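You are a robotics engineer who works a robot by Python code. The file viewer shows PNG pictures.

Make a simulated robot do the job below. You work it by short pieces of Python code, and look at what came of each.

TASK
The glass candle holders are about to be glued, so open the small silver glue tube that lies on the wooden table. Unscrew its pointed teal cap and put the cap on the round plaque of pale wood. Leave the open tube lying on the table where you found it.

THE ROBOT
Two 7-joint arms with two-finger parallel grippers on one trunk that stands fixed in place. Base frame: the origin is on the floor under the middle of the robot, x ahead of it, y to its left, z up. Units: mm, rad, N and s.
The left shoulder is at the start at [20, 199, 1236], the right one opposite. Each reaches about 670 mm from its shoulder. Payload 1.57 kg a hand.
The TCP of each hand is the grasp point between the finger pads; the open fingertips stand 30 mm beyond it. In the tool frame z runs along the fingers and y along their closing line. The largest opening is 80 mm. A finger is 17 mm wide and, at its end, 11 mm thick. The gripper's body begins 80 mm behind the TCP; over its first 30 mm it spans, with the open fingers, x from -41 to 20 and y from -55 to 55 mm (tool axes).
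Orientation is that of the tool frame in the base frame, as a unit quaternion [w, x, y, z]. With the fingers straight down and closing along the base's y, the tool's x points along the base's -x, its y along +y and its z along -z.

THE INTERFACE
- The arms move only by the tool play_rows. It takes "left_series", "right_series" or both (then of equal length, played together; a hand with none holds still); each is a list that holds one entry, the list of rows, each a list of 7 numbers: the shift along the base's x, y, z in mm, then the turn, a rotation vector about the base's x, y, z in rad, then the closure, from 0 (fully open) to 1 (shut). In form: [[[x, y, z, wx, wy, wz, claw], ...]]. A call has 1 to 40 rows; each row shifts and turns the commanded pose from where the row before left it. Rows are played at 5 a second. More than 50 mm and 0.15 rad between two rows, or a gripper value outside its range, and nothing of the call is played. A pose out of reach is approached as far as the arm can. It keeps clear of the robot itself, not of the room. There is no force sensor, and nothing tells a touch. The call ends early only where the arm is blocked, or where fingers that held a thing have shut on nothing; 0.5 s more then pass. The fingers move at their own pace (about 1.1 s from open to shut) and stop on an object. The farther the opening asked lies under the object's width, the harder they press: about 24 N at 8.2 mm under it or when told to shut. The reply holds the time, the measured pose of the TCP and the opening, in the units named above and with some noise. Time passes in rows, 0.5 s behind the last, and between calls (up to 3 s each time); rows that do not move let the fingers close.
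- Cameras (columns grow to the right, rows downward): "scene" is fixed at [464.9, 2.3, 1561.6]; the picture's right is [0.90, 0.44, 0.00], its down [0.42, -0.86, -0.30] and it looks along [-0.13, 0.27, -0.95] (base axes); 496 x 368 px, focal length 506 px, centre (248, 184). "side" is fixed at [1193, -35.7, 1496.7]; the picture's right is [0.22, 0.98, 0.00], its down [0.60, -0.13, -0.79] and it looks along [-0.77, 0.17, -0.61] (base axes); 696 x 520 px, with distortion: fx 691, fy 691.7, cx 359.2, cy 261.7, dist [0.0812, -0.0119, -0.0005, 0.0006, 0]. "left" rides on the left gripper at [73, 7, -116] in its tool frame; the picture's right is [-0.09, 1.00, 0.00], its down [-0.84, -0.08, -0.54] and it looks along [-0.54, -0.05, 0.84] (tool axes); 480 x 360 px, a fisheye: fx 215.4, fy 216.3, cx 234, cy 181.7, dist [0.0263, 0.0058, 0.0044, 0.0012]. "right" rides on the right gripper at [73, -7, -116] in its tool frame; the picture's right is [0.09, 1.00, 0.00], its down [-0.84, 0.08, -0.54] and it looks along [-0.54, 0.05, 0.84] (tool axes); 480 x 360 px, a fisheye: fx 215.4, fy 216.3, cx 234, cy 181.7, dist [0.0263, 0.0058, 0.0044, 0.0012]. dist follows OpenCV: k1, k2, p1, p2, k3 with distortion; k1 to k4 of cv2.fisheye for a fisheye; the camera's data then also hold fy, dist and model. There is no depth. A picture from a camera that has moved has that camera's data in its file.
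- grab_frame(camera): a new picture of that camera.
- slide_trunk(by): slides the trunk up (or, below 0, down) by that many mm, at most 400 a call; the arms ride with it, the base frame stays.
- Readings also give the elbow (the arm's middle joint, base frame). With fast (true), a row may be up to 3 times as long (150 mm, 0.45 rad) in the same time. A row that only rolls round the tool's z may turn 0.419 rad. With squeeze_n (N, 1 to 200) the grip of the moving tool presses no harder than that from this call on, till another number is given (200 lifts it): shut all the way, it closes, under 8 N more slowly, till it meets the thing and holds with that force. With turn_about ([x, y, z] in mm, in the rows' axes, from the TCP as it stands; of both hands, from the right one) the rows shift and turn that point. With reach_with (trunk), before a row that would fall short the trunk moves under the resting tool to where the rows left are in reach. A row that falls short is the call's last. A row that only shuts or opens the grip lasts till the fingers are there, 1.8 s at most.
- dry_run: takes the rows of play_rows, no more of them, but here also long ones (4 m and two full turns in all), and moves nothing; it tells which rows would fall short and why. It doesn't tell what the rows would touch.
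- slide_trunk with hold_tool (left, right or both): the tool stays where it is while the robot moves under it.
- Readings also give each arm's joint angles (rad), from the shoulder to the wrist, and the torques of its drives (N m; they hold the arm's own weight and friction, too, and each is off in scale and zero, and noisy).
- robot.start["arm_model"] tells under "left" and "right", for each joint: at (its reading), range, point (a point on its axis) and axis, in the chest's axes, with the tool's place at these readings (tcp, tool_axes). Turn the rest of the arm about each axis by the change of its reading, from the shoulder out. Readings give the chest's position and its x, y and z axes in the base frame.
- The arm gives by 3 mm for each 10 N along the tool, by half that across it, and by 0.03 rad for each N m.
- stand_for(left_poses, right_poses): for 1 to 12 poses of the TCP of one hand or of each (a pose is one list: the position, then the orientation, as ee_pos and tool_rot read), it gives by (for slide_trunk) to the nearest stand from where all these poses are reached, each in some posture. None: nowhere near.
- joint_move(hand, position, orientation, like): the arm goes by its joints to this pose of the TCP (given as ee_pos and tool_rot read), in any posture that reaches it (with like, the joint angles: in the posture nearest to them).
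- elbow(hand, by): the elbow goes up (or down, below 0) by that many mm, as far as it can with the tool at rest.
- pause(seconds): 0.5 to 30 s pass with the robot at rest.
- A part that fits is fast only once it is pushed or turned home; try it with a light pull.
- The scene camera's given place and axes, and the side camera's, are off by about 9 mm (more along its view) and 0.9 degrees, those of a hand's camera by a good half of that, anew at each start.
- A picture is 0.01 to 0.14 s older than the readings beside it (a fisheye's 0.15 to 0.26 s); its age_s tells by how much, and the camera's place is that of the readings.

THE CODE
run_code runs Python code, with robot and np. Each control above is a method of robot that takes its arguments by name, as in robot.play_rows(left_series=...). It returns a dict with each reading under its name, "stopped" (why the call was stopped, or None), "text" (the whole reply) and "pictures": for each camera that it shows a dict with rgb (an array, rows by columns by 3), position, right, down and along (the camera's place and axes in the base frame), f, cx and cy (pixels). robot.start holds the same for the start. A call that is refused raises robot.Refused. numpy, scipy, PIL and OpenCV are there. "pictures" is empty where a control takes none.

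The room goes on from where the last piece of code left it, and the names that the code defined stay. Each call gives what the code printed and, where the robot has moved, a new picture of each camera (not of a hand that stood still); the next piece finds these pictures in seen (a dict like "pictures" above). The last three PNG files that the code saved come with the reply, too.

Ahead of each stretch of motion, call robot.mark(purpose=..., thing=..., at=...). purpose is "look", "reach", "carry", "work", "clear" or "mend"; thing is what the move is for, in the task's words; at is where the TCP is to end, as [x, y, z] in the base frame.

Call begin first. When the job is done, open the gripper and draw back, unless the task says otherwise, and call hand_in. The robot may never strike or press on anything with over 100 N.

Request:
begin()

```text
The code runs in /workdir/runs/start0.
time_s: 0.0
left_ee_pos: [364.1, 320.1, 981.2]
left_tool_rot: [0.0, 0.001, 1.0, 0.0]
left_gripper_width: 80.1
left_joint angles: [0.848, 0.906, -0.661, 1.538, 1.124, -1.833, 0.374]
left_joint torques: [7.18, 2.96, 3.67, 1.4, 0.08, -0.03, 0.04]
left_elbow: [153.3, 378.2, 1143.8]
right_ee_pos: [347.8, -12.8, 973.5]
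right_tool_rot: [-0.001, 0.001, 1.0, 0.0]
right_gripper_width: 79.7
right_joint angles: [1.204, 0.143, -1.285, 1.431, -1.967, 1.735, -1.939]
right_joint torques: [12.08, -1.15, 4.71, 1.96, 0.0, 0.05, 0.0]
right_elbow: [246.5, -209.5, 1155.9]
trunk travel left (down, up): [-611.0, 629.0]
chest position: [0.3, 1.0, 1236.4]
chest axes: [[1.0, 0.0004, 0.0], [-0.0004, 1.0, 0.0], [0.0, 0.0, 1.0]]
at 0 s; pictures: scene, right, left, side
```

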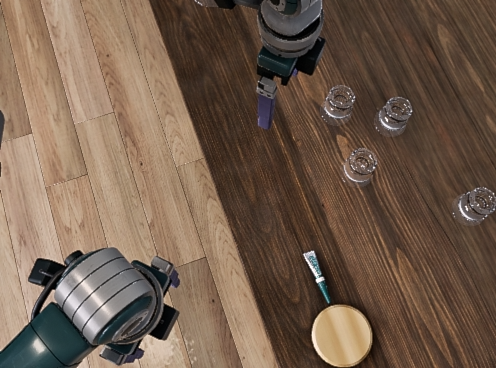

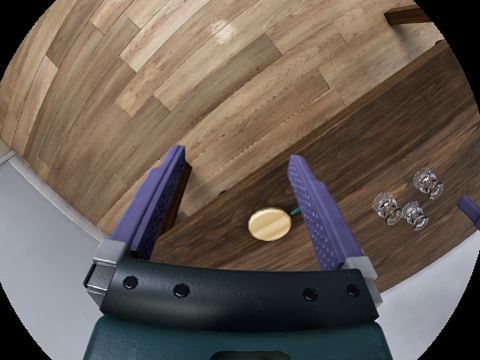

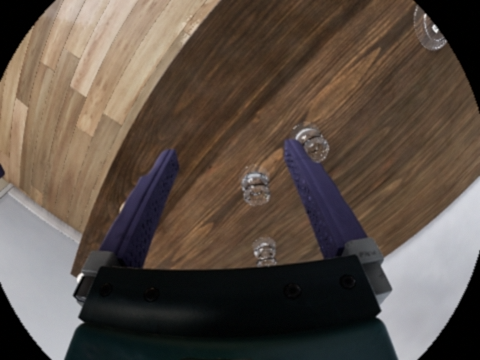

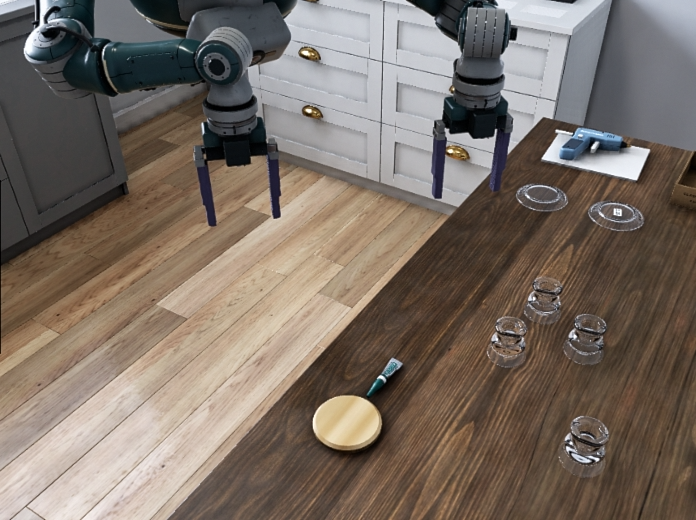

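```python
import cv2, json
from PIL import Image
S=robot.start
print(S.keys())
for k,p in S['pictures'].items():
    print(k,{a:b for a,b in p.items() if a!='rgb'})
print(S['arm_model'])
def crop(p,x0,y0,x1,y1,s,name):
    im=Image.fromarray(np.asarray(p['rgb']).astype(np.uint8)).crop((x0,y0,x1,y1)).resize(((x1-x0)*s,(y1-y0)*s),Image.BICUBIC); im.save(name)
P=S['pictures']
crop(P['scene'],280,238,400,368,8,'a.png')
crop(P['side'],300,345,420,465,8,'b.png')
crop(P['right'],230,180,330,260,8,'c.png')
```

```text
dict_keys(['stopped', 'text', 'time_s', 'left_ee_pos', 'left_tool_rot', 'left_gripper_width', 'left_joint angles', 'left_joint torques', 'left_elbow', 'right_ee_pos', 'right_tool_rot', 'right_gripper_width', 'right_joint angles', 'right_joint torques', 'right_elbow', 'trunk travel left (down, up)', 'chest position', 'chest axes', 'pictures', 'arm_model'])
scene {'position': array([ 464.9,    2.3, 1561.6]), 'right': array([0.8997, 0.4364, 0.    ]), 'down': array([ 0.4159, -0.8575, -0.3028]), 'along': array([-0.1321,  0.2724, -0.9531]), 'f': 505.5, 'cx': 248.0, 'cy': 184.0, 'age_s': 0.022}
right {'position': array([ 275.6,  -19.8, 1088.9]), 'right': array([-0.0937,  0.9956, -0.0013]), 'down': array([0.8361, 0.0794, 0.5427]), 'along': array([ 0.5405,  0.0498, -0.8399]), 'f': 215.4, 'cx': 234.0, 'cy': 181.7, 'fy': 216.3, 'dist': array([0.0263, 0.0058, 0.0044, 0.0012]), 'model': 'fisheye', 'age_s': 0.193}
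left {'position': array([ 291.2,  326.6, 1098.3]), 'right': array([0.0911, 0.9958, 0.0011]), 'down': array([ 0.837 , -0.0772,  0.5418]), 'along': array([ 0.5396, -0.0485, -0.8405]), 'f': 215.4, 'cx': 234.0, 'cy': 181.7, 'fy': 216.3, 'dist': array([0.0263, 0.0058, 0.0044, 0.0012]), 'model': 'fisheye', 'age_s': 0.211}
side {'position': array([1193. ,  -35.7, 1496.7]), 'right': array([0.2175, 0.9761, 0.    ]), 'down': array([ 0.5994, -0.1336, -0.7892]), 'along': array([-0.7703,  0.1716, -0.6141]), 'f': 691.0, 'cx': 359.2, 'cy': 261.7, 'fy': 691.7, 'dist': array([ 0.0812, -0.0119, -0.0005,  0.0006,  0.    ]), 'model': 'radial', 'age_s': 0.044}
{'left': {'at': [0.84823, 0.90565, -0.66061, 1.53764, 1.12434, -1.83294, 0.37402], 'range': [[-1.15192, 2.96706], [-0.40143, 2.56563], [-2.56563, 2.56563], [0.03491, 2.51327], [-2.86234, 2.86234], [-2.00713, 2.00713], [-3.00197, 3.00197]], 'point': [[20.0, 137.8, 0.0], [20.0, 198.9, 0.0], [53.2, 255.4, -29.3], [153.9, 377.2, -90.5], [228.8, 373.3, -83.1], [363.8, 320.3, -44.2], [363.8, 320.3, -99.2]], 'axis': [[0.0, -1.0, 0.0], [0.6613, 0.0, 0.7501], [-0.4629, -0.7868, 0.4082], [0.0602, -0.4873, -0.8712], [-0.8992, 0.3525, -0.2593], [-0.365, -0.931, 0.0], [-0.0001, 0.0001, 1.0]], 'slides': [False, False, False, False, False, False, False], 'tcp': [363.8, 320.3, -254.2], 'tool_axes': [[-1.0, -0.0004, -0.0001], [-0.0004, 1.0, -0.0001], [0.0001, -0.0001, -1.0]]}, 'right': {'at': [1.20515, 0.14382, -1.28404, 1.43187, -1.96646, 1.73556, -1.93958], 'range': [[-1.15192, 2.96706], [-0.40143, 2.56563], [-2.56563, 2.56563], [0.03491, 2.51327], [-2.86234, 2.86234], [-2.00713, 2.00713], [-3.00197, 3.00197]], 'point': [[20.0, -137.8, 0.0], [20.0, -198.9, 0.0], [86.3, -209.2, -25.4], [247.1, -208.4, -79.0], [295.3, -150.5, -77.4], [348.7, -12.3, -52.8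], [348.7, -12.3, -107.8]], 'axis': [[0.0, -1.0, 0.0], [-0.3576, 0.0, -0.9339], [0.9242, -0.1434, -0.3539], [0.3051, -0.2799, 0.9102], [0.3554, 0.9202, 0.1639], [-0.9329, 0.3602, 0.0001], [-0.0001, 0.0, -1.0]], 'slides': [False, False, False, False, False, False, False], 'tcp': [348.7, -12.4, -262.8], 'tool_axes': [[-1.0, -0.0003, 0.0001], [-0.0003, 1.0, 0.0], [-0.0001, 0.0, -1.0]]}}
at 0 s; pictures: a.png, b.png, c.png
```

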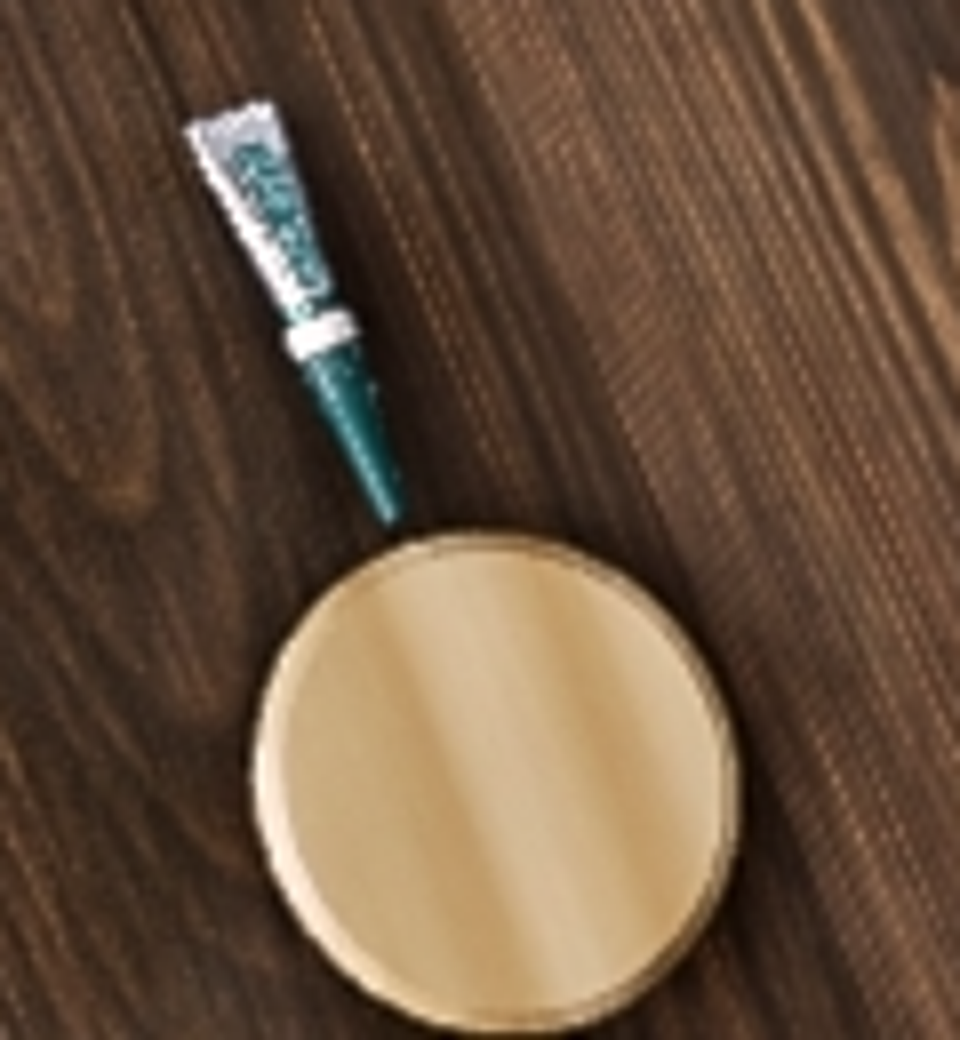

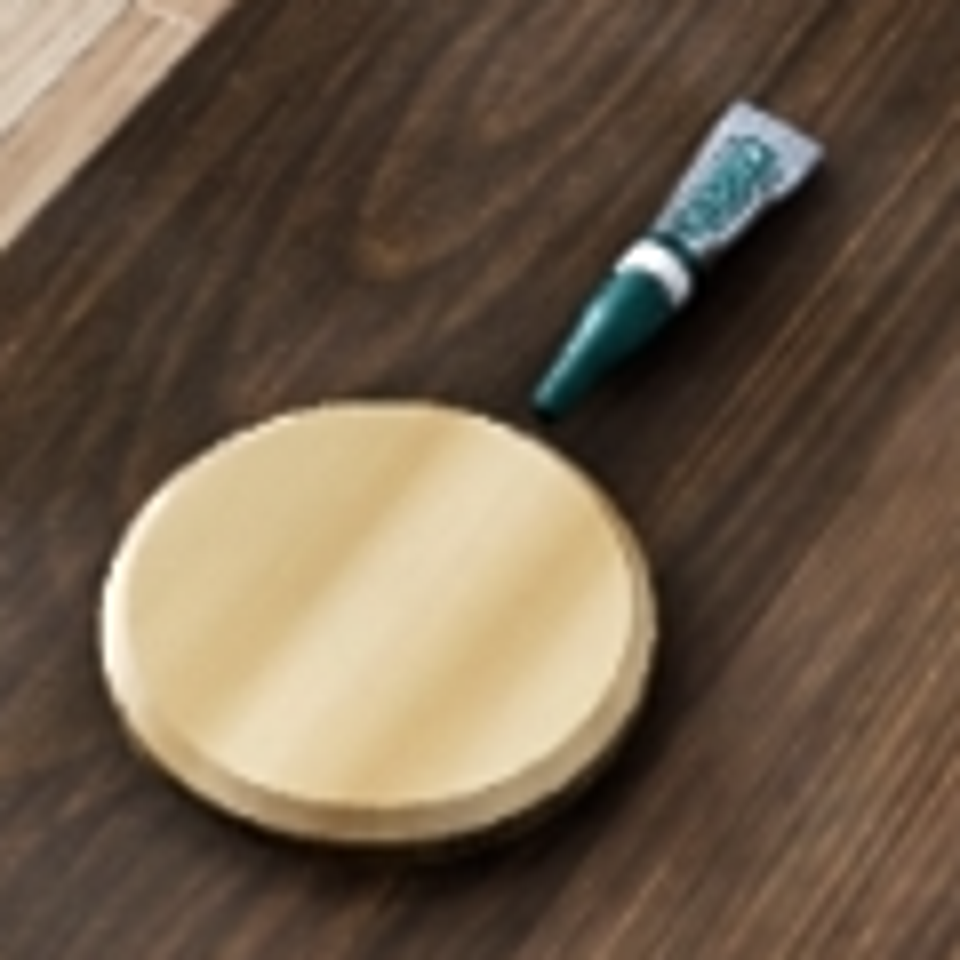

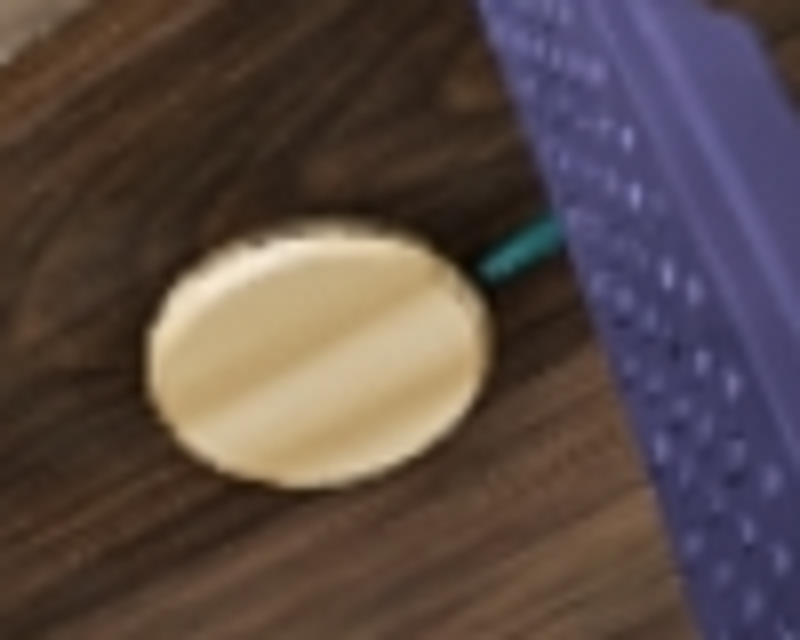

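```python
from scipy.spatial.transform import Rotation as R
np.set_printoptions(precision=3,suppress=True,linewidth=150)
def Kof(p): return np.array([[p['f'],0,p['cx']],[0,p.get('fy',p['f']),p['cy']],[0,0,1.]])
def Rof(p):
    M=np.stack([p['right'],p['down'],p['along']],1).astype(float); u,s,v=np.linalg.svd(M); return u@v
def ray(p,u,v):
    K=Kof(p); pt=np.array([[[u,v]]],float)
    if p.get('model')=='fisheye': n=cv2.fisheye.undistortPoints(pt,K,np.array(p['dist'],float))[0,0]
    elif 'dist' in p: n=cv2.undistortPoints(pt,K,np.array(p['dist'],float))[0,0]
    else: n=np.array([(u-K[0,2])/K[0,0],(v-K[1,2])/K[1,1]])
    d=Rof(p)@np.array([n[0],n[1],1]); return np.array(p['position'],float),d/np.linalg.norm(d)
def proj(p,X):
    X=np.atleast_2d(X).astype(float); Xc=(X-p['position'])@Rof(p); K=Kof(p)
    if p.get('model')=='fisheye': return cv2.fisheye.projectPoints(Xc[None],np.zeros(3),np.zeros(3),K,np.array(p['dist'],float))[0][0]
    return cv2.projectPoints(Xc,np.zeros(3),np.zeros(3),K,np.array(p.get('dist',np.zeros(5)),float))[0][:,0]
def tri(*rs):
    A=np.zeros((3,3));b=np.zeros(3)
    for o,d in rs:
        M=np.eye(3)-np.outer(d,d);A+=M;b+=M@o
    X=np.linalg.solve(A,b); return X,[round(float(np.linalg.norm(np.cross(X-o,d))),1) for o,d in rs]
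def onz(r,z): o,d=r; return o+d*(z-o[2])/d[2]
A=lambda u,v: ray(P['scene'],280+u/8,238+v/8)
B=lambda u,v: ray(P['side'],300+u/8,345+v/8)
C=lambda u,v: ray(P['right'],230+u/8,180+v/8)
pts={'tip':(A(395,520),B(543,410),C(482,273)),'collar':(A(322,335),B(655,270)),'cr1':(A(186,125),B(738,98)),'cr2':(A(270,98),B(824,148)),'plaq':(A(500,780),B(378,605),C(318,360))}
for k,v in pts.items():
    print(k,tri(*v),tri(*v[:2]))
    if len(v)>2: print('   ',tri(v[0],v[2]),tri(v[1],v[2]))
for k in('scene','side'):
    print(k,proj(P[k],[np.array(S[h+'_ee_pos'])+[0,s*43,-30] for h in('left','right') for s in(-1,1)]))
```

```text
tip (array([556.691, 118.709, 753.281]), [6.8, 4.0, 7.3]) (array([553.478, 117.07 , 743.258]), [2.3, 2.3])
    (array([548.906, 115.203, 769.441]), [4.3, 4.3]) (array([560.525, 121.573, 753.647]), [4.3, 4.3])
collar (array([526.121, 144.166, 743.58 ]), [2.5, 2.5]) (array([526.121, 144.166, 743.58 ]), [2.5, 2.5])
cr1 (array([484.475, 171.238, 740.113]), [2.1, 2.1]) (array([484.475, 171.238, 740.113]), [2.1, 2.1])
cr2 (array([497.808, 184.468, 737.242]), [2.1, 2.1]) (array([497.808, 184.468, 737.242]), [2.1, 2.1])
plaq (array([592.856,  82.051, 752.386]), [5.6, 3.1, 6.3]) (array([590.767,  79.959, 745.16 ]), [1.8, 1.8])
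    (array([586.571,  80.605, 763.937]), [4.3, 4.3]) (array([595.775,  84.43 , 752.747]), [3.8, 3.8])
scene [[270.052 114.007]
 [296.669  62.606]
 [135.76  345.643]
 [171.047 278.56 ]]
side [[443.531 188.711]
 [498.466 181.907]
 [216.339 214.331]
 [276.69  207.19 ]]
at 0 s; pictures: none, as the robot has not moved
```

```python
import time
def avg(cam,n=6):
    ps=[robot.grab_frame(camera=cam) for i in range(n)]
    q=[r['pictures'][cam] for r in ps]
    p=dict(q[-1]); p['rgb']=np.mean([np.asarray(a['rgb'],float) for a in q],0)
    for k in('position','right','down','along'): p[k]=np.mean([a[k] for a in q],0)
    p['read']=ps[-1]
    return p
t=time.time()
V0={c:avg(c) for c in('scene','side','left','right')}
print(time.time()-t, V0['left']['read']['text'])
crop(V0['scene'],220,0,350,140,7,'a.png')
crop(V0['side'],410,70,540,210,7,'b.png')
crop(V0['right'],60,120,400,330,3,'c.png')
```

```text
10.429930686950684 taken
at 0 s; pictures: a.png, b.png, c.png
```

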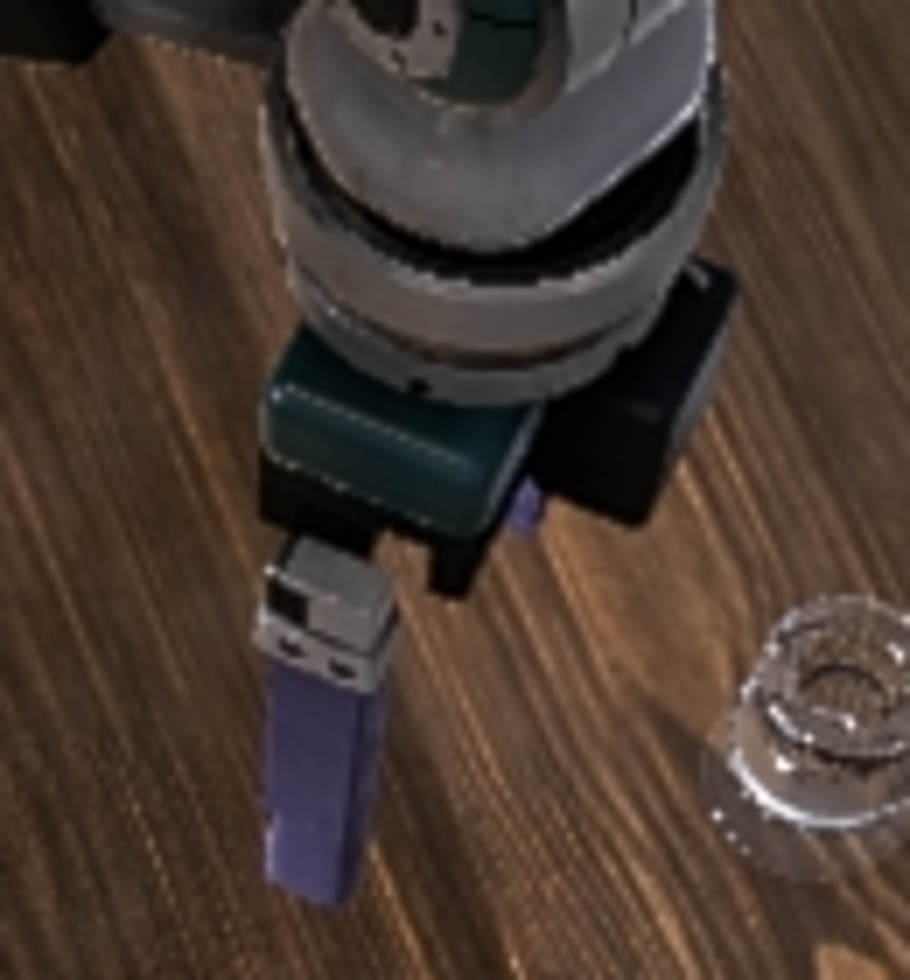

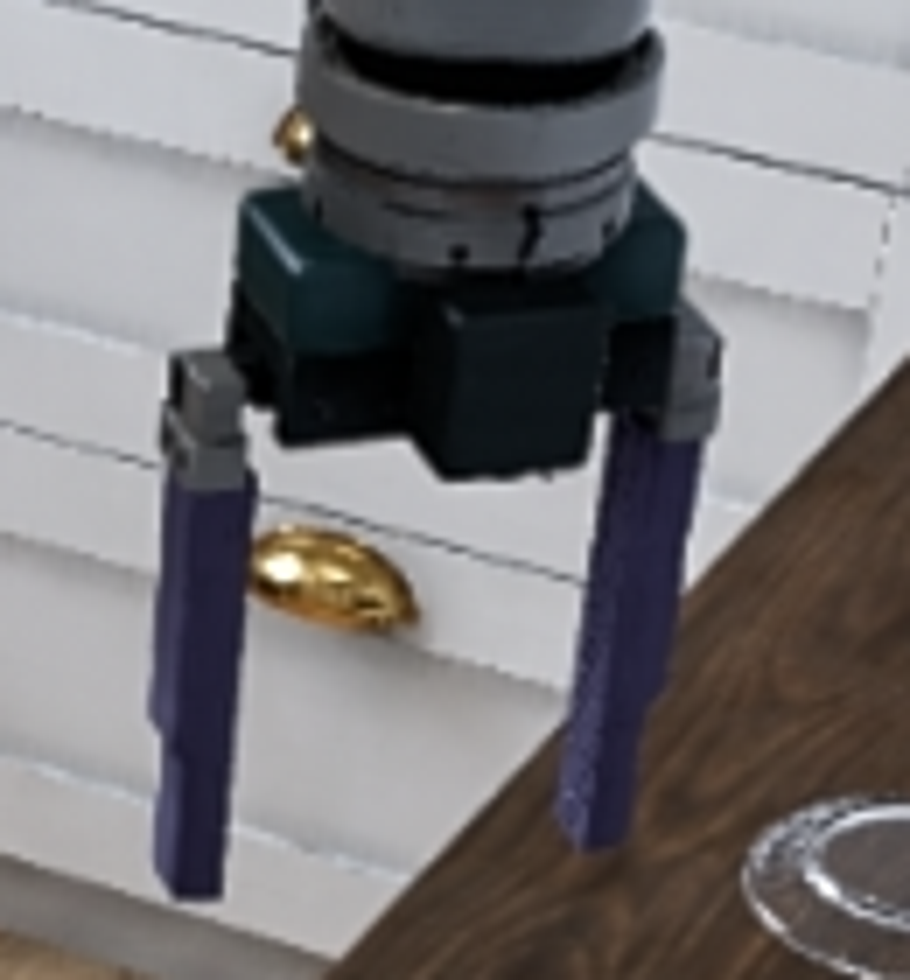

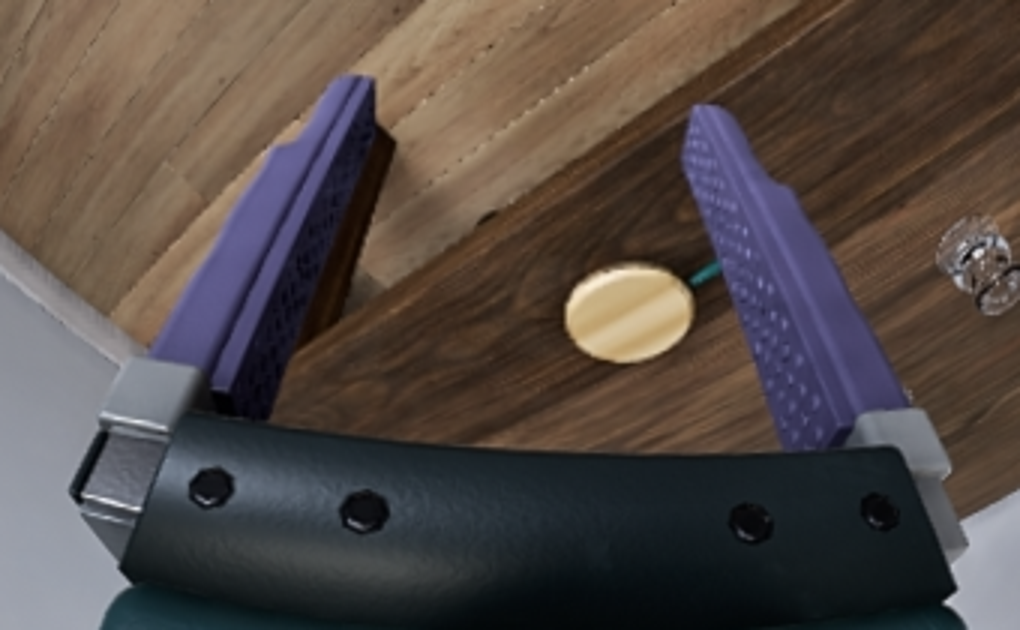

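```python
from scipy.optimize import least_squares
AM=S['arm_model']
def fk(h,q,chest,full=False):
    m=AM[h]; Rm=np.eye(3); t=np.zeros(3); ps=[]
    for i in range(7):
        a=np.array(m['axis'][i]);a=a/np.linalg.norm(a); p=np.array(m['point'][i])
        ps.append(Rm@p+t+chest)
        Ri=R.from_rotvec(a*(q[i]-m['at'][i])).as_matrix()
        t=Rm@(p-Ri@p)+t; Rm=Rm@Ri
    T=Rm@np.array(m['tool_axes']).T
    return (Rm@np.array(m['tcp'])+t+chest,T,ps) if full else (Rm@np.array(m['tcp'])+t+chest,T)
def ik(h,pos,Rm,chest,q0,w=2.):
    rg=np.array(AM[h]['range'])
    def f(q):
        p,T=fk(h,q,chest); return np.r_[p-pos,300*R.from_matrix(T@Rm.T).as_rotvec(),w*(q-q0)]
    r=least_squares(f,np.clip(q0,rg[:,0]+1e-3,rg[:,1]-1e-3),bounds=(rg[:,0],rg[:,1])); return r.x,np.linalg.norm(r.fun[:6])
def q2R(q): return R.from_quat([q[1],q[2],q[3],q[0]]).as_matrix()
def R2q(M): q=R.from_matrix(M).as_quat(); return [q[3],q[0],q[1],q[2]]
def dirv(yaw,pitch=0): y,p=np.radians([yaw,pitch]); return np.array([np.cos(y)*np.cos(p),np.sin(y)*np.cos(p),np.sin(p)])
def RL(yaw,lean):
    z=dirv(yaw,lean-90); x=-dirv(yaw,lean); return np.stack([x,np.cross(z,x),z],1)
def RR(yaw,pitch,roll=0):  # z along dirv, camera up at roll 0
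    z=dirv(yaw,pitch); x=dirv(yaw,pitch+90); return np.stack([x,np.cross(z,x),z],1)@R.from_euler('z',roll,degrees=True).as_matrix()
def track(h,q,p0,R0,p1,R1,c0,c1=None,n=12):
    c1=c0 if c1 is None else c1
    rv=R.from_matrix(R1@R0.T).as_rotvec(); me=0
    for s in np.linspace(0,1,n+1)[1:]:
        q,e=ik(h,p0+(p1-p0)*s,R.from_rotvec(rv*s).as_matrix()@R0,c0+(c1-c0)*s,q); me=max(me,e)
    print(h,q,'err',round(me,1),'elbow',fk(h,q,c1,True)[2][3].round(),'wrist',fk(h,q,c1,True)[2][5].round()); return q
for nm,uv in dict(e1=(168,520),e2=(543,118),g1=(507,355),g2=(542,312),g3=(584,352),g4=(582,460)).items(): print(nm,onz(ray(P['side'],*uv),748))
c0=np.array(S['chest position']); c1=c0-[0,0,190]
pl=np.array(S['left_ee_pos']);Rl=q2R(S['left_tool_rot']);pr=np.array(S['right_ee_pos']);Rr=q2R(S['right_tool_rot'])
ql=track('left',np.array(S['left_joint angles']),pl,Rl,pl,Rl,c0,c1)
Rg=RL(-43,22); pg=np.array([524,150,754])-30*Rg[:,2]
ql=track('left',ql,pl,Rl,pg,Rg,c1)
Rh=RL(-100,47); tip=np.array([450,160,860.]); ph=tip-30*Rh[:,2]
ql=track('left',ql,pg,Rg,ph,Rh,c1)
qr0=track('right',np.array(S['right_joint angles']),pr,Rr,pr,Rr,c0,c1)
for roll in (90,):
    Ru=RR(80,-25,roll); pu=tip-50*Ru[:,2]
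    print('turn',np.degrees(R.from_matrix(Ru@Rr.T).magnitude()))
    Ru=RR(80,-25,-roll)
    print('turn',np.degrees(R.from_matrix(Ru@Rr.T).magnitude()))
    qr=track('right',qr0,pr,Rr,pu,Ru,c1)
    qr=track('right',qr,pu,Ru,pu,RR(80,-25,0),c1)
    for yaw,pit in((35,-15),(45,-10),(30,-25)):
        Rp=RR(yaw,pit); pp=np.array([600,88,772.])-30*Rp[:,2]
        track('right',qr,pu,RR(80,-25,0),pp,Rp,c1)
Rp=RR(35,-15); pp=np.array([600,88,772.])-30*Rp[:,2]
print(robot.stand_for(left_poses=[list(pg)+R2q(Rg),list(ph)+R2q(Rh)],right_poses=[list(pp)+R2q(Rp),list(pu)+R2q(Ru)])['text'])
```

```text
e1 [ 688.659 -154.5    748.   ]
e2 [-193.134  720.448  748.   ]
g1 [523.791 340.028 748.   ]
g2 [445.841 431.173 748.   ]
g3 [541.987 454.286 748.   ]
g4 [717.476 361.348 748.   ]
left [ 1.857  0.952 -1.393  1.351  1.652 -2.007  0.43 ] err 0.0 elbow [ 172.  380. 1096.] wrist [ 364.  320. 1191.]
left [ 1.351  0.409 -1.407  0.808  1.519 -1.128 -0.398] err 0.0 elbow [ 245.  271. 1000.] wrist [458. 211. 977.]
left [ 1.475  0.382 -1.124  0.227  1.937 -1.801 -1.813] err 13.7 elbow [ 251.  267. 1036.] wrist [ 464.  329. 1026.]
right [ 1.71   0.078 -1.167  1.277 -1.55   2.007 -1.907] err 0.0 elbow [ 257. -193. 1090.] wrist [ 348.  -13. 1183.]
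turn 171.7272235745705
turn 65.67583516470496
right [ 1.016  0.106 -0.866  1.14  -1.591  0.944 -2.41 ] err 0.0 elbow [ 233. -203.  934.] wrist [409. -72. 970.]
right [ 1.011  0.101 -0.854  1.139 -1.601  0.952 -0.84 ] err 0.0 elbow [ 233. -203.  934.] wrist [409. -72. 970.]
right [ 0.955 -0.314 -0.187  0.238 -1.296  0.239 -1.943] err 6.3 elbow [ 220. -119.  937.] wrist [405. -46. 838.]
right [ 0.951 -0.231 -0.237  0.227 -1.188  0.482 -2.023] err 23.8 elbow [ 224. -137.  933.] wrist [411. -81. 828.]
right [ 1.044 -0.296 -0.767  0.295 -2.536  0.185 -0.075] err 0.3 elbow [ 223. -111.  950.] wrist [411. -21. 874.]
by: None
at 0 s; pictures: scene, side
```

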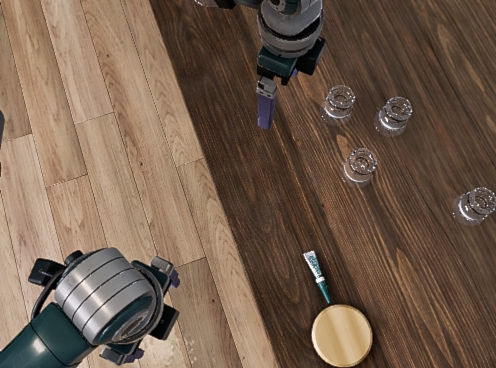

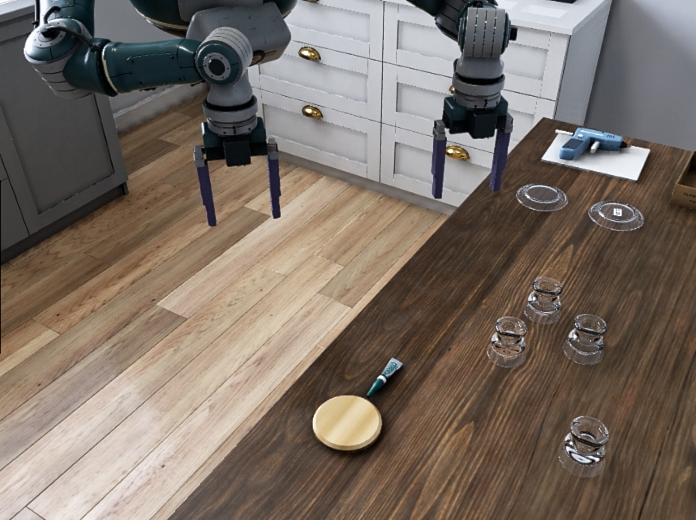

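```python
cmd={'left':[pl.copy(),Rl.copy(),0.],'right':[pr.copy(),Rr.copy(),0.]}
last=S
def ease(n):
    t=np.arange(n+1)/n; return t*t*(3-2*t)
def rows_from(poses,claws):
    return [list(map(float,np.r_[b[0]-a[0],R.from_matrix(b[1]@a[1].T).as_rotvec(),c])) for a,b,c in zip(poses[:-1],poses[1:],claws)]
def line(h,p1,R1=None,claw=None,n=10):
    p0,R0,c0_=cmd[h]; R1=R0 if R1 is None else R1; claw=c0_ if claw is None else claw
    rv=R.from_matrix(R1@R0.T).as_rotvec()
    return rows_from([(p0+(np.array(p1)-p0)*s,R.from_rotvec(rv*s).as_matrix()@R0) for s in ease(n)],[claw]*n)
def show(r):
    print('t',r['time_s'],'stopped',r['stopped'],'chest',r['chest position'])
    for h in('left','right'):
        print(h,r[h+'_ee_pos'],'cmd',cmd[h][0],'rot err',R.from_matrix(q2R(r[h+'_tool_rot'])@cmd[h][1].T).as_rotvec(),'w',r[h+'_gripper_width'],'\n   q',r[h+'_joint angles'],'tq',r[h+'_joint torques'],'elb',r[h+'_elbow'])
def play(left=None,right=None,**kw):
    global last
    a={h+'_series':[x] for h,x in(('left',left),('right',right)) if x is not None}
    r=robot.play_rows(**a,**kw); last=r
    for h,x in(('left',left),('right',right)):
        for w in (x or []):
            cmd[h][0]=cmd[h][0]+w[:3]; cmd[h][1]=R.from_rotvec(w[3:6]).as_matrix()@cmd[h][1]; cmd[h][2]=w[6]
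    show(r)
    if r['stopped']: print(r['text'])
    return r
def snap(cams,n=5):
    V={c:avg(c,n) for c in cams}
    for c in V: V[c]['read']=last
    return V
Rg=RL(-43.5,22); pg=np.array([521,150,754])-30*Rg[:,2]
h1=pg-40*Rg[:,2]; h1[2]=981
rows=line('left',h1,Rg,0.5,14)
d=robot.dry_run(left_series=[rows]); print(d['text'])
```

```text
every row is in reach
at 0 s; pictures: scene, side
```

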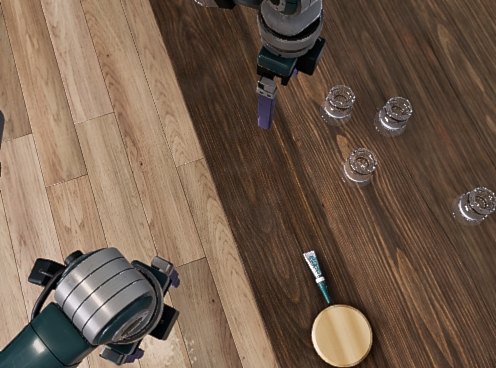

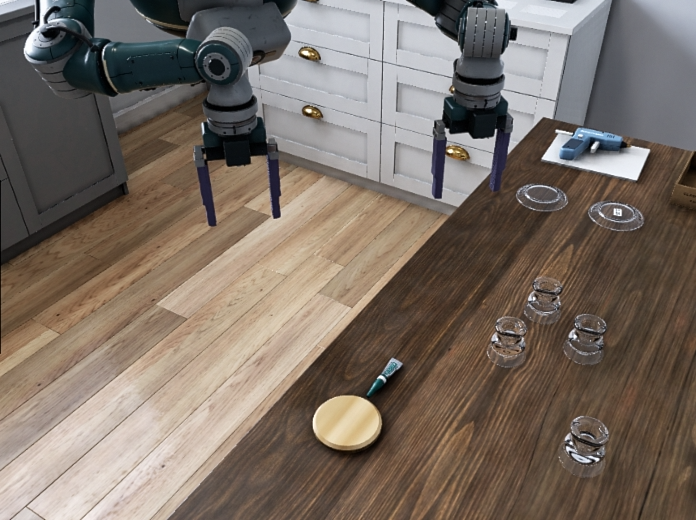

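```python
robot.mark(purpose='reach',thing='silver glue tube',at=[float(v) for v in pg])
rows=line('left',h1,Rg,0.5,11)
r=play(left=rows); print(r['pictures'].keys())
V1=snap(['left','scene','side'])
crop(V1['left'],120,20,360,240,4,'a.png')
```

```text
t 2.6 stopped None chest [0.3, 1.0, 1236.4]
left [503.2, 167.8, 983.9] cmd [501.979 168.05  981.   ] rot err [0.002 0.002 0.004] w 40.1 
   q [1.107, 0.405, -0.785, 0.991, 1.035, -1.421, -0.408] tq [9.88, 0.82, 2.86, 2.61, 0.1, 0.4, 0.07] elb [232.0, 273.8, 1151.8]
right [347.8, -12.8, 973.5] cmd [347.8 -12.8 973.5] rot err [0. 0. 0.] w 79.7 
   q [1.206, 0.143, -1.285, 1.431, -1.967, 1.735, -1.939] tq [11.82, -0.88, 5.0, 1.83, 0.03, 0.05, -0.07] elb [246.5, -209.5, 1155.9]
dict_keys([])
at 3 s; pictures: scene, left, side, a.png
```

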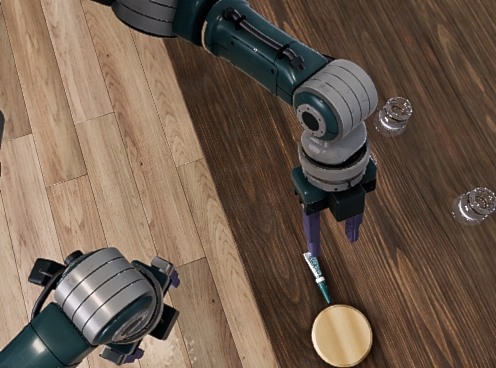

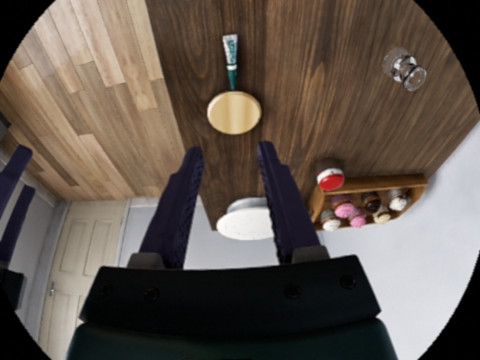

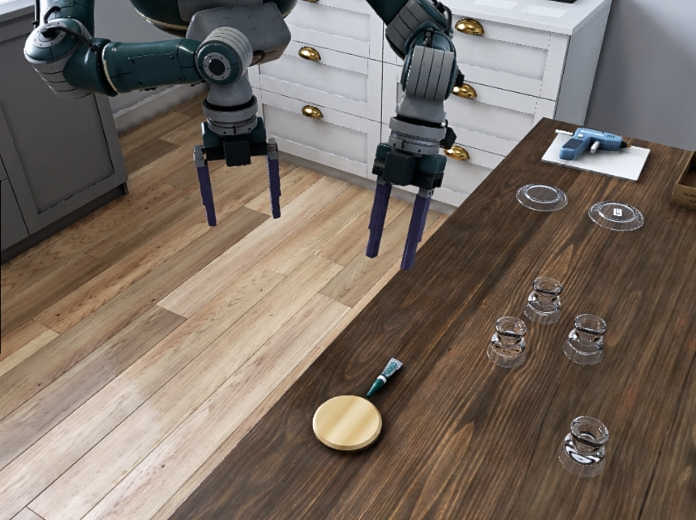

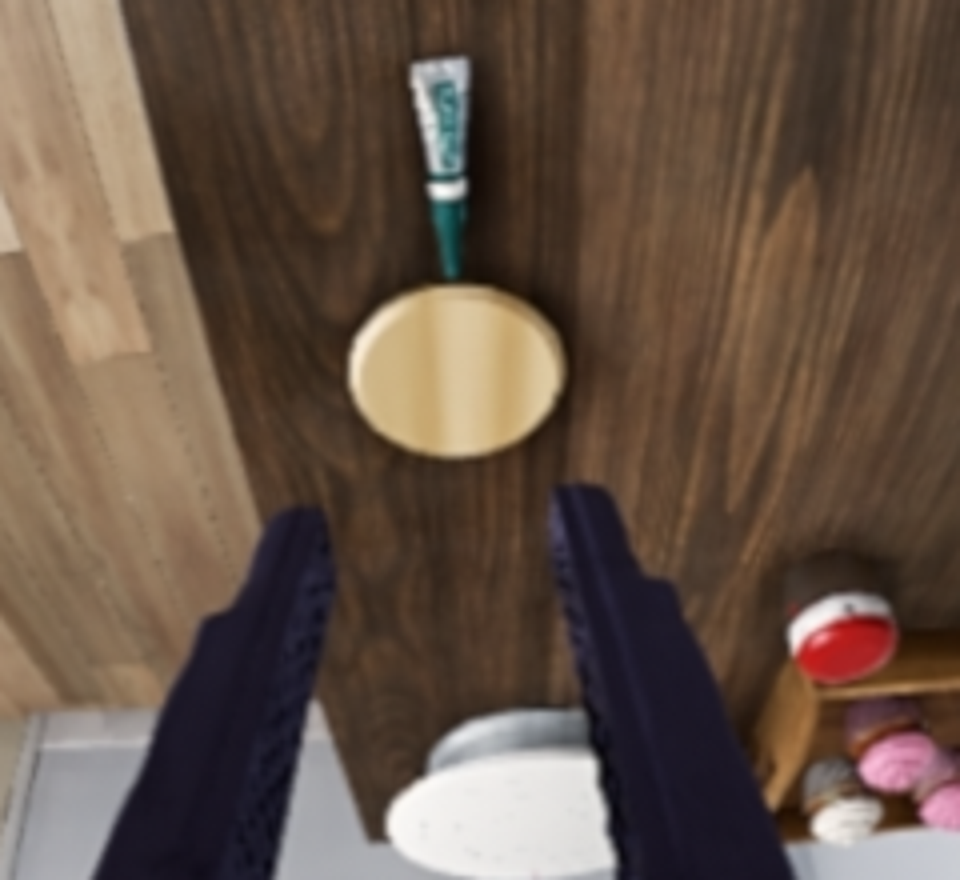

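```python
def slide(by,**kw):
    global last
    z0=last['chest position'][2]
    r=robot.slide_trunk(by=by,**kw); last=r
    for h in cmd:
        if kw.get('hold_tool') not in(h,'both'): cmd[h][0]=cmd[h][0]+[0,0,r['chest position'][2]-z0]
    show(r); return r
# nominal camera mounts in the tool frame
MT={}
for h in('left','right'):
    Rt=q2R(S[h+'_tool_rot']); MT[h]=(Rt.T@(P[h]['position']-np.array(S[h+'_ee_pos'])),Rt.T@Rof(P[h])); print(MT[h])
def toolof(h,p):
    Rt=Rof(p)@MT[h][1].T; return p['position']-Rt@MT[h][0],Rt
print(toolof('left',V0['left'])[0],toolof('left',V1['left'])[0])
r=slide(-150)
V2=snap(['left','scene','side','right'])
print(toolof('left',V2['left'])[0],toolof('right',V2['right'])[0])
crop(V2['left'],160,70,310,210,7,'a.png')
```

```text
(array([  72.913,    6.354, -117.1  ]), array([[-0.089, -0.837, -0.54 ],
       [ 0.996, -0.076, -0.047],
       [-0.001, -0.542,  0.841]]))
(array([  72.417,   -7.145, -115.255]), array([[ 0.096, -0.835, -0.542],
       [ 0.995,  0.081,  0.051],
       [ 0.001, -0.544,  0.839]]))
[364.1 320.1 981.2] [502.994 167.774 982.431]
t 5.1 stopped None chest [-0.4, 0.5, 1085.3]
left [501.9, 168.8, 835.2] cmd [501.979 168.05  829.9  ] rot err [0.    0.001 0.008] w 40.1 
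   q [1.112, 0.414, -0.803, 0.997, 1.049, -1.415, -0.401] tq [9.6, 0.16, 2.82, 2.06, 0.13, 0.42, -0.01] elb [230.9, 281.2, 1001.1]
right [348.5, -12.7, 823.9] cmd [347.8 -12.8 822.4] rot err [0. 0. 0.] w 79.7 
   q [1.208, 0.145, -1.285, 1.433, -1.963, 1.737, -1.939] tq [11.33, -1.39, 4.53, 1.53, -0.08, -0.08, -0.02] elb [245.0, -209.0, 1005.4]
[503.932 168.929 833.002] [347.716 -14.255 825.375]
at 5 s; pictures: scene, right, left, side, a.png
```

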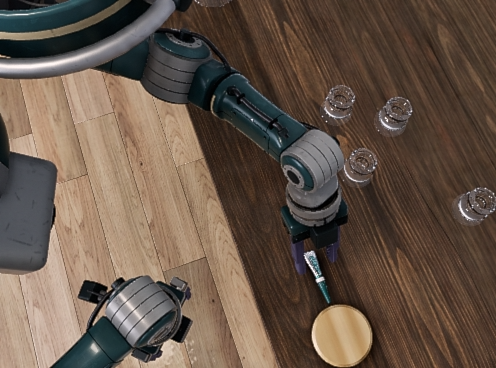

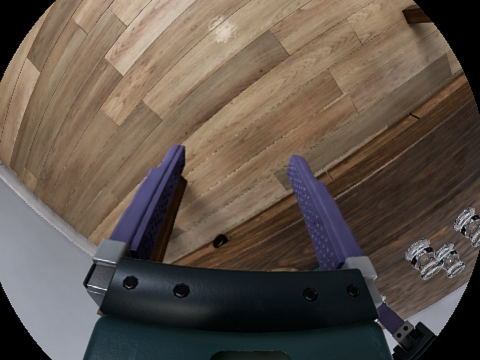

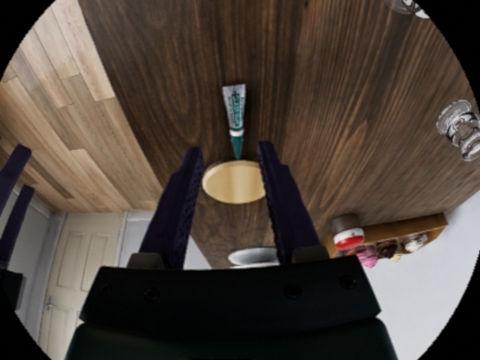

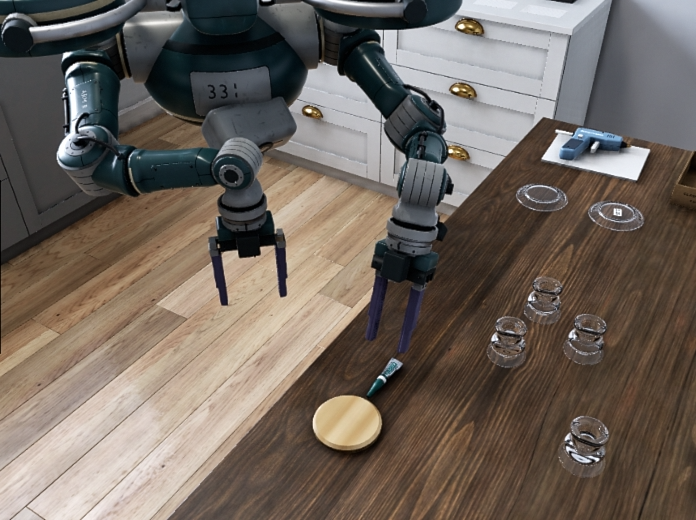

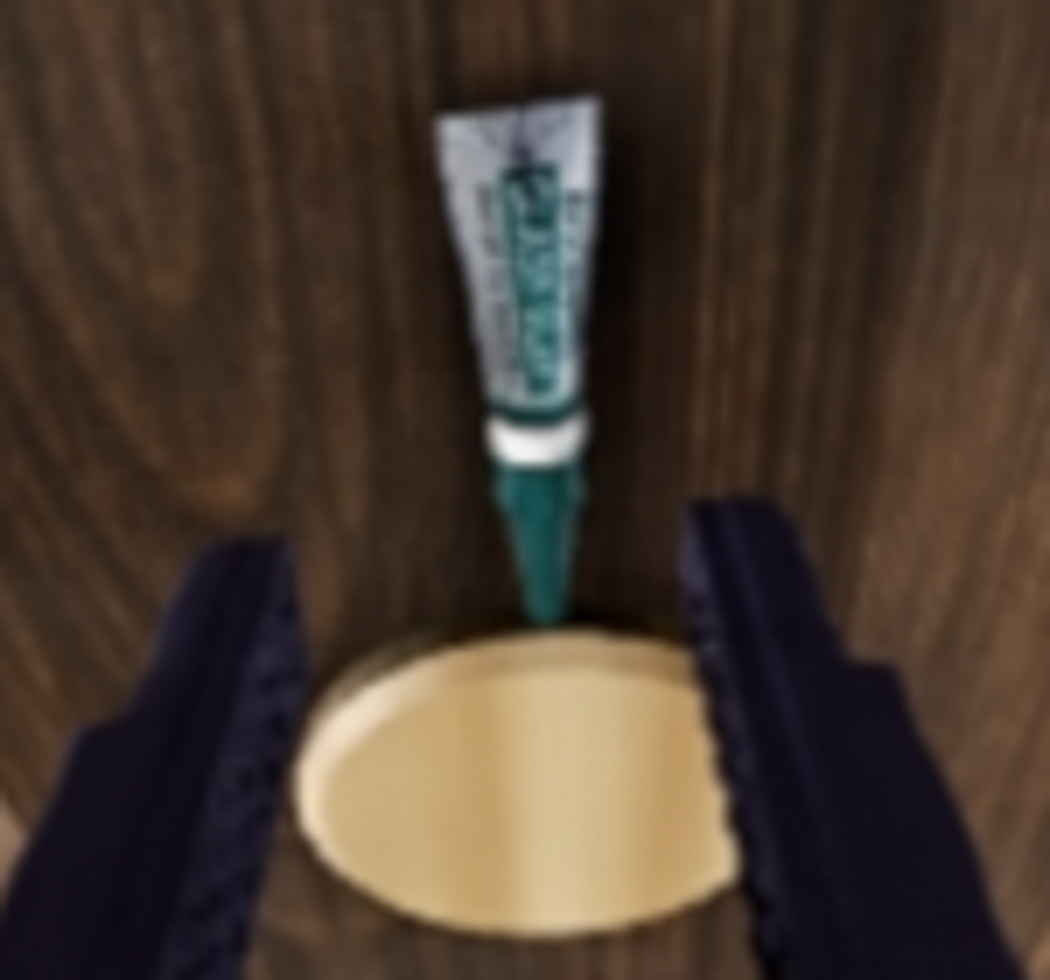

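```python
qs=[robot.grab_frame(camera='left') for i in range(4)]
print(qs[0].keys()); print([q['pictures']['left']['position'] for q in qs],[q['pictures']['left']['along'] for q in qs])
def tile(items,name,cols=None):
    ims=[]
    for p,cx,cy,hw,s,pts in items:
        x0,y0=int(cx-hw),int(cy-hw)
        im=np.array(Image.fromarray(np.clip(255*(np.asarray(p['rgb'])/255)**0.65,0,255).astype(np.uint8)).crop((x0,y0,x0+2*hw,y0+2*hw)).resize((2*hw*s,2*hw*s),Image.BICUBIC))
        for pl_ in (pts or []):
            a=((np.array(pl_)-[x0,y0]+OFF)*s).round().astype(np.int32)
            if len(a)==1: cv2.circle(im,tuple(map(int,a[0])),2,(255,0,0),-1)
            else: cv2.polylines(im,[a],False,(255,0,0),1)
        ims.append(im)
    cols=cols or len(ims)
    while len(ims)%cols: ims.append(ims[0]*0)
    Image.fromarray(np.vstack([np.hstack(ims[i:i+cols]) for i in range(0,len(ims),cols)])).save(name)
OFF=0.5
def fingers(pos,Rt,w):
    L=[]
    for s in(-1,1):
        a,b=s*w/2,s*(w/2+11)
        L.append(np.array([[8.5,a,-40],[8.5,a,-10],[8.5,a,30],[-8.5,a,30],[-8.5,a,-10],[-8.5,a,-40]])); L.append(np.array([[8.5,a,30],[8.5,b,30],[-8.5,b,30],[-8.5,a,30]]))
    return [l@Rt.T+pos for l in L]
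MT['left']=(np.array([73,7,-116.]),MT['left'][1]); MT['right']=(np.array([73,-7,-116.]),MT['right'][1])
def fo(h,V,c,w): return [proj(V[c],l) for l in fingers(*toolof(h,V[h]),w)]
tile([(V0['left'],168,165,24,10,fo('left',V0,'left',80)),(V0['left'],295,155,24,10,fo('left',V0,'left',80)),(V0['right'],175,160,24,10,fo('right',V0,'right',80)),(V0['right'],300,170,24,10,fo('right',V0,'right',80))],'a.png',2)
tile([(V0['side'],468,170,42,6,fo('left',V0,'side',80)),(V0['side'],243,200,42,6,fo('right',V0,'side',80)),(V1['side'],395,245,42,6,fo('left',V1,'side',40)),(V2['side'],392,325,42,6,fo('left',V2,'side',40))],'b.png',2)
```

```text
dict_keys(['stopped', 'text', 'taken', 'pictures'])
[array([427.1, 249.7, 914.5]), array([427.1, 249.7, 914.5]), array([427.1, 249.7, 914.5]), array([427.1, 249.7, 914.5])] [array([ 0.561, -0.592, -0.579]), array([ 0.561, -0.592, -0.579]), array([ 0.561, -0.592, -0.579]), array([ 0.561, -0.592, -0.579])]
at 5 s; pictures: a.png, b.png
```

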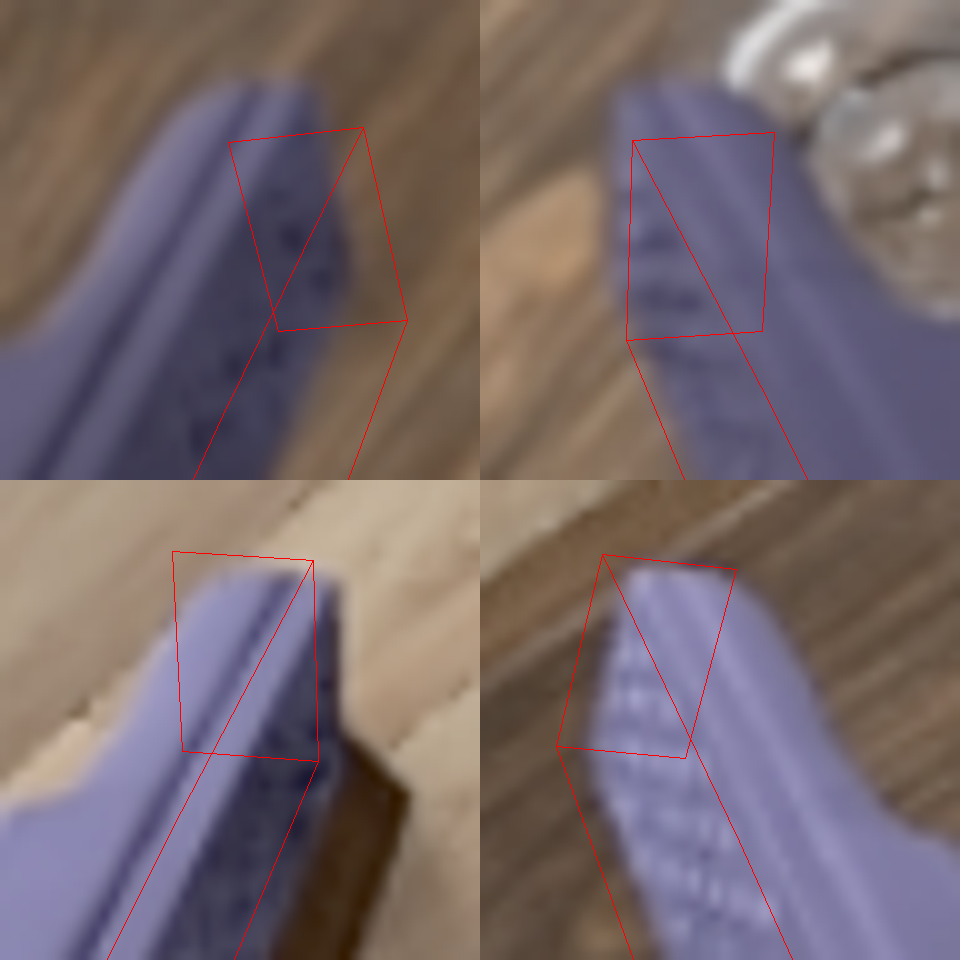

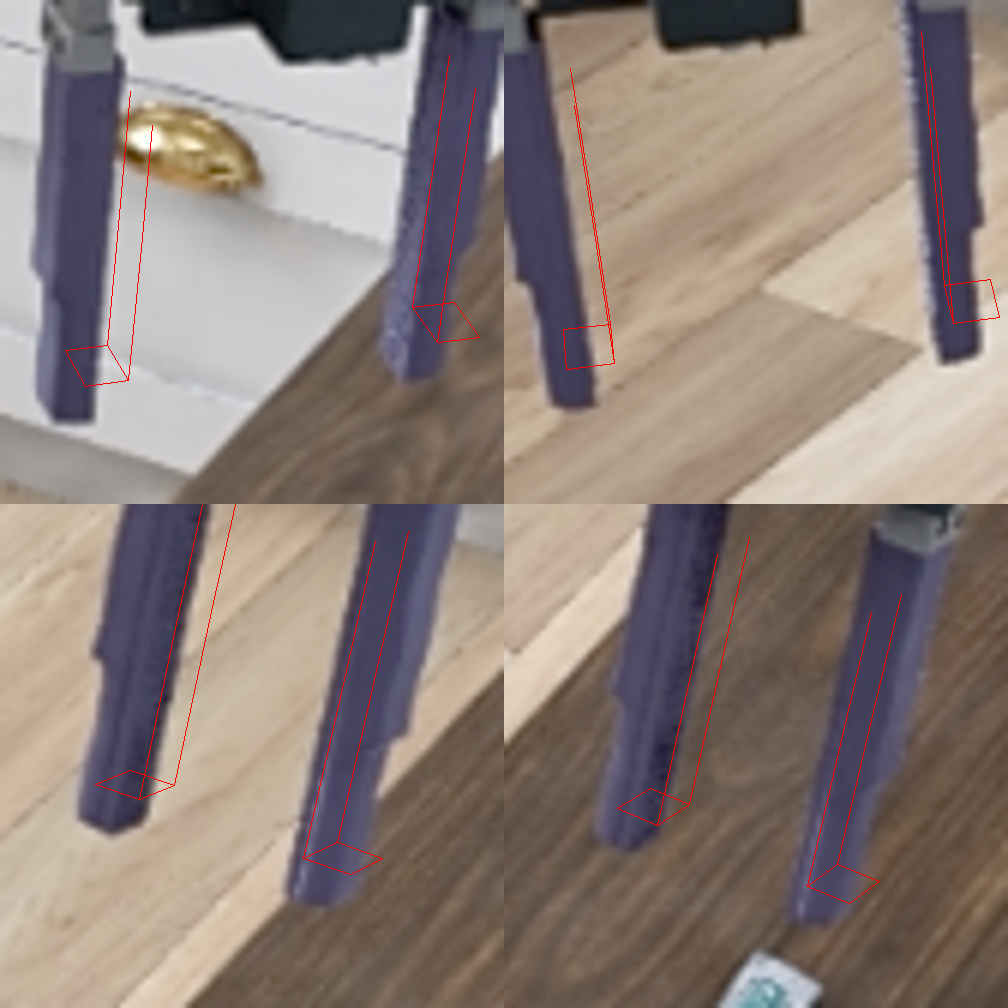

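```python
for V in(V0,V1,V2): print(toolof('left',V['left'])[0])
for V in(V0,V2): print(toolof('right',V['right'])[0])
tile([(V0['scene'],270,105,35,7,fo('left',V0,'scene',80)),(V1['scene'],333,235,35,7,fo('left',V1,'scene',40)),(V2['scene'],318,260,35,7,fo('left',V2,'scene',40)),(V2['side'],253,290,35,7,fo('right',V2,'side',80))],'a.png',2)
e1=dirv(-44.8); e2=dirv(45.2); O=np.array([525,146,0.])
UU,VV=np.meshgrid(np.arange(-330,270.),np.arange(-90,300.))
def rect(p,z):
    X=O+UU[...,None]*e1+VV[...,None]*e2+[0,0,z]
    uv=proj(p,X.reshape(-1,3)).reshape(*UU.shape,2).astype(np.float32)
    return cv2.remap(np.asarray(p['rgb'],np.float32),uv[...,0],uv[...,1],cv2.INTER_CUBIC)
views={'sc':V0['scene'],'si':V0['side'],'l0':V0['left'],'l1':V1['left'],'l2':V2['left'],'r0':V0['right']}
RE={k:rect(p,750) for k,p in views.items()}
L=[np.clip(RE[k]*2,0,255).astype(np.uint8) for k in RE]
Image.fromarray(np.vstack([np.hstack(L[i:i+2]) for i in(0,2,4)])).save('b.png')
def gam(p,g=0.45): q=dict(p); q['rgb']=255*(np.asarray(p['rgb'])/255)**g; return q
im=np.vstack([gam(V0['left'])['rgb'][225:335,65:400],gam(V0['right'])['rgb'][225:335,65:400]]).astype(np.uint8)
Image.fromarray(im).resize((335*4,220*4),Image.BICUBIC).save('c.png')
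```

```text
[364.186 319.454 982.3  ]
[502.311 167.53  983.484]
[503.25  168.683 834.056]
[348.382 -12.946 972.754]
[348.298 -14.4   824.63 ]
at 5 s; pictures: a.png, b.png, c.png
```

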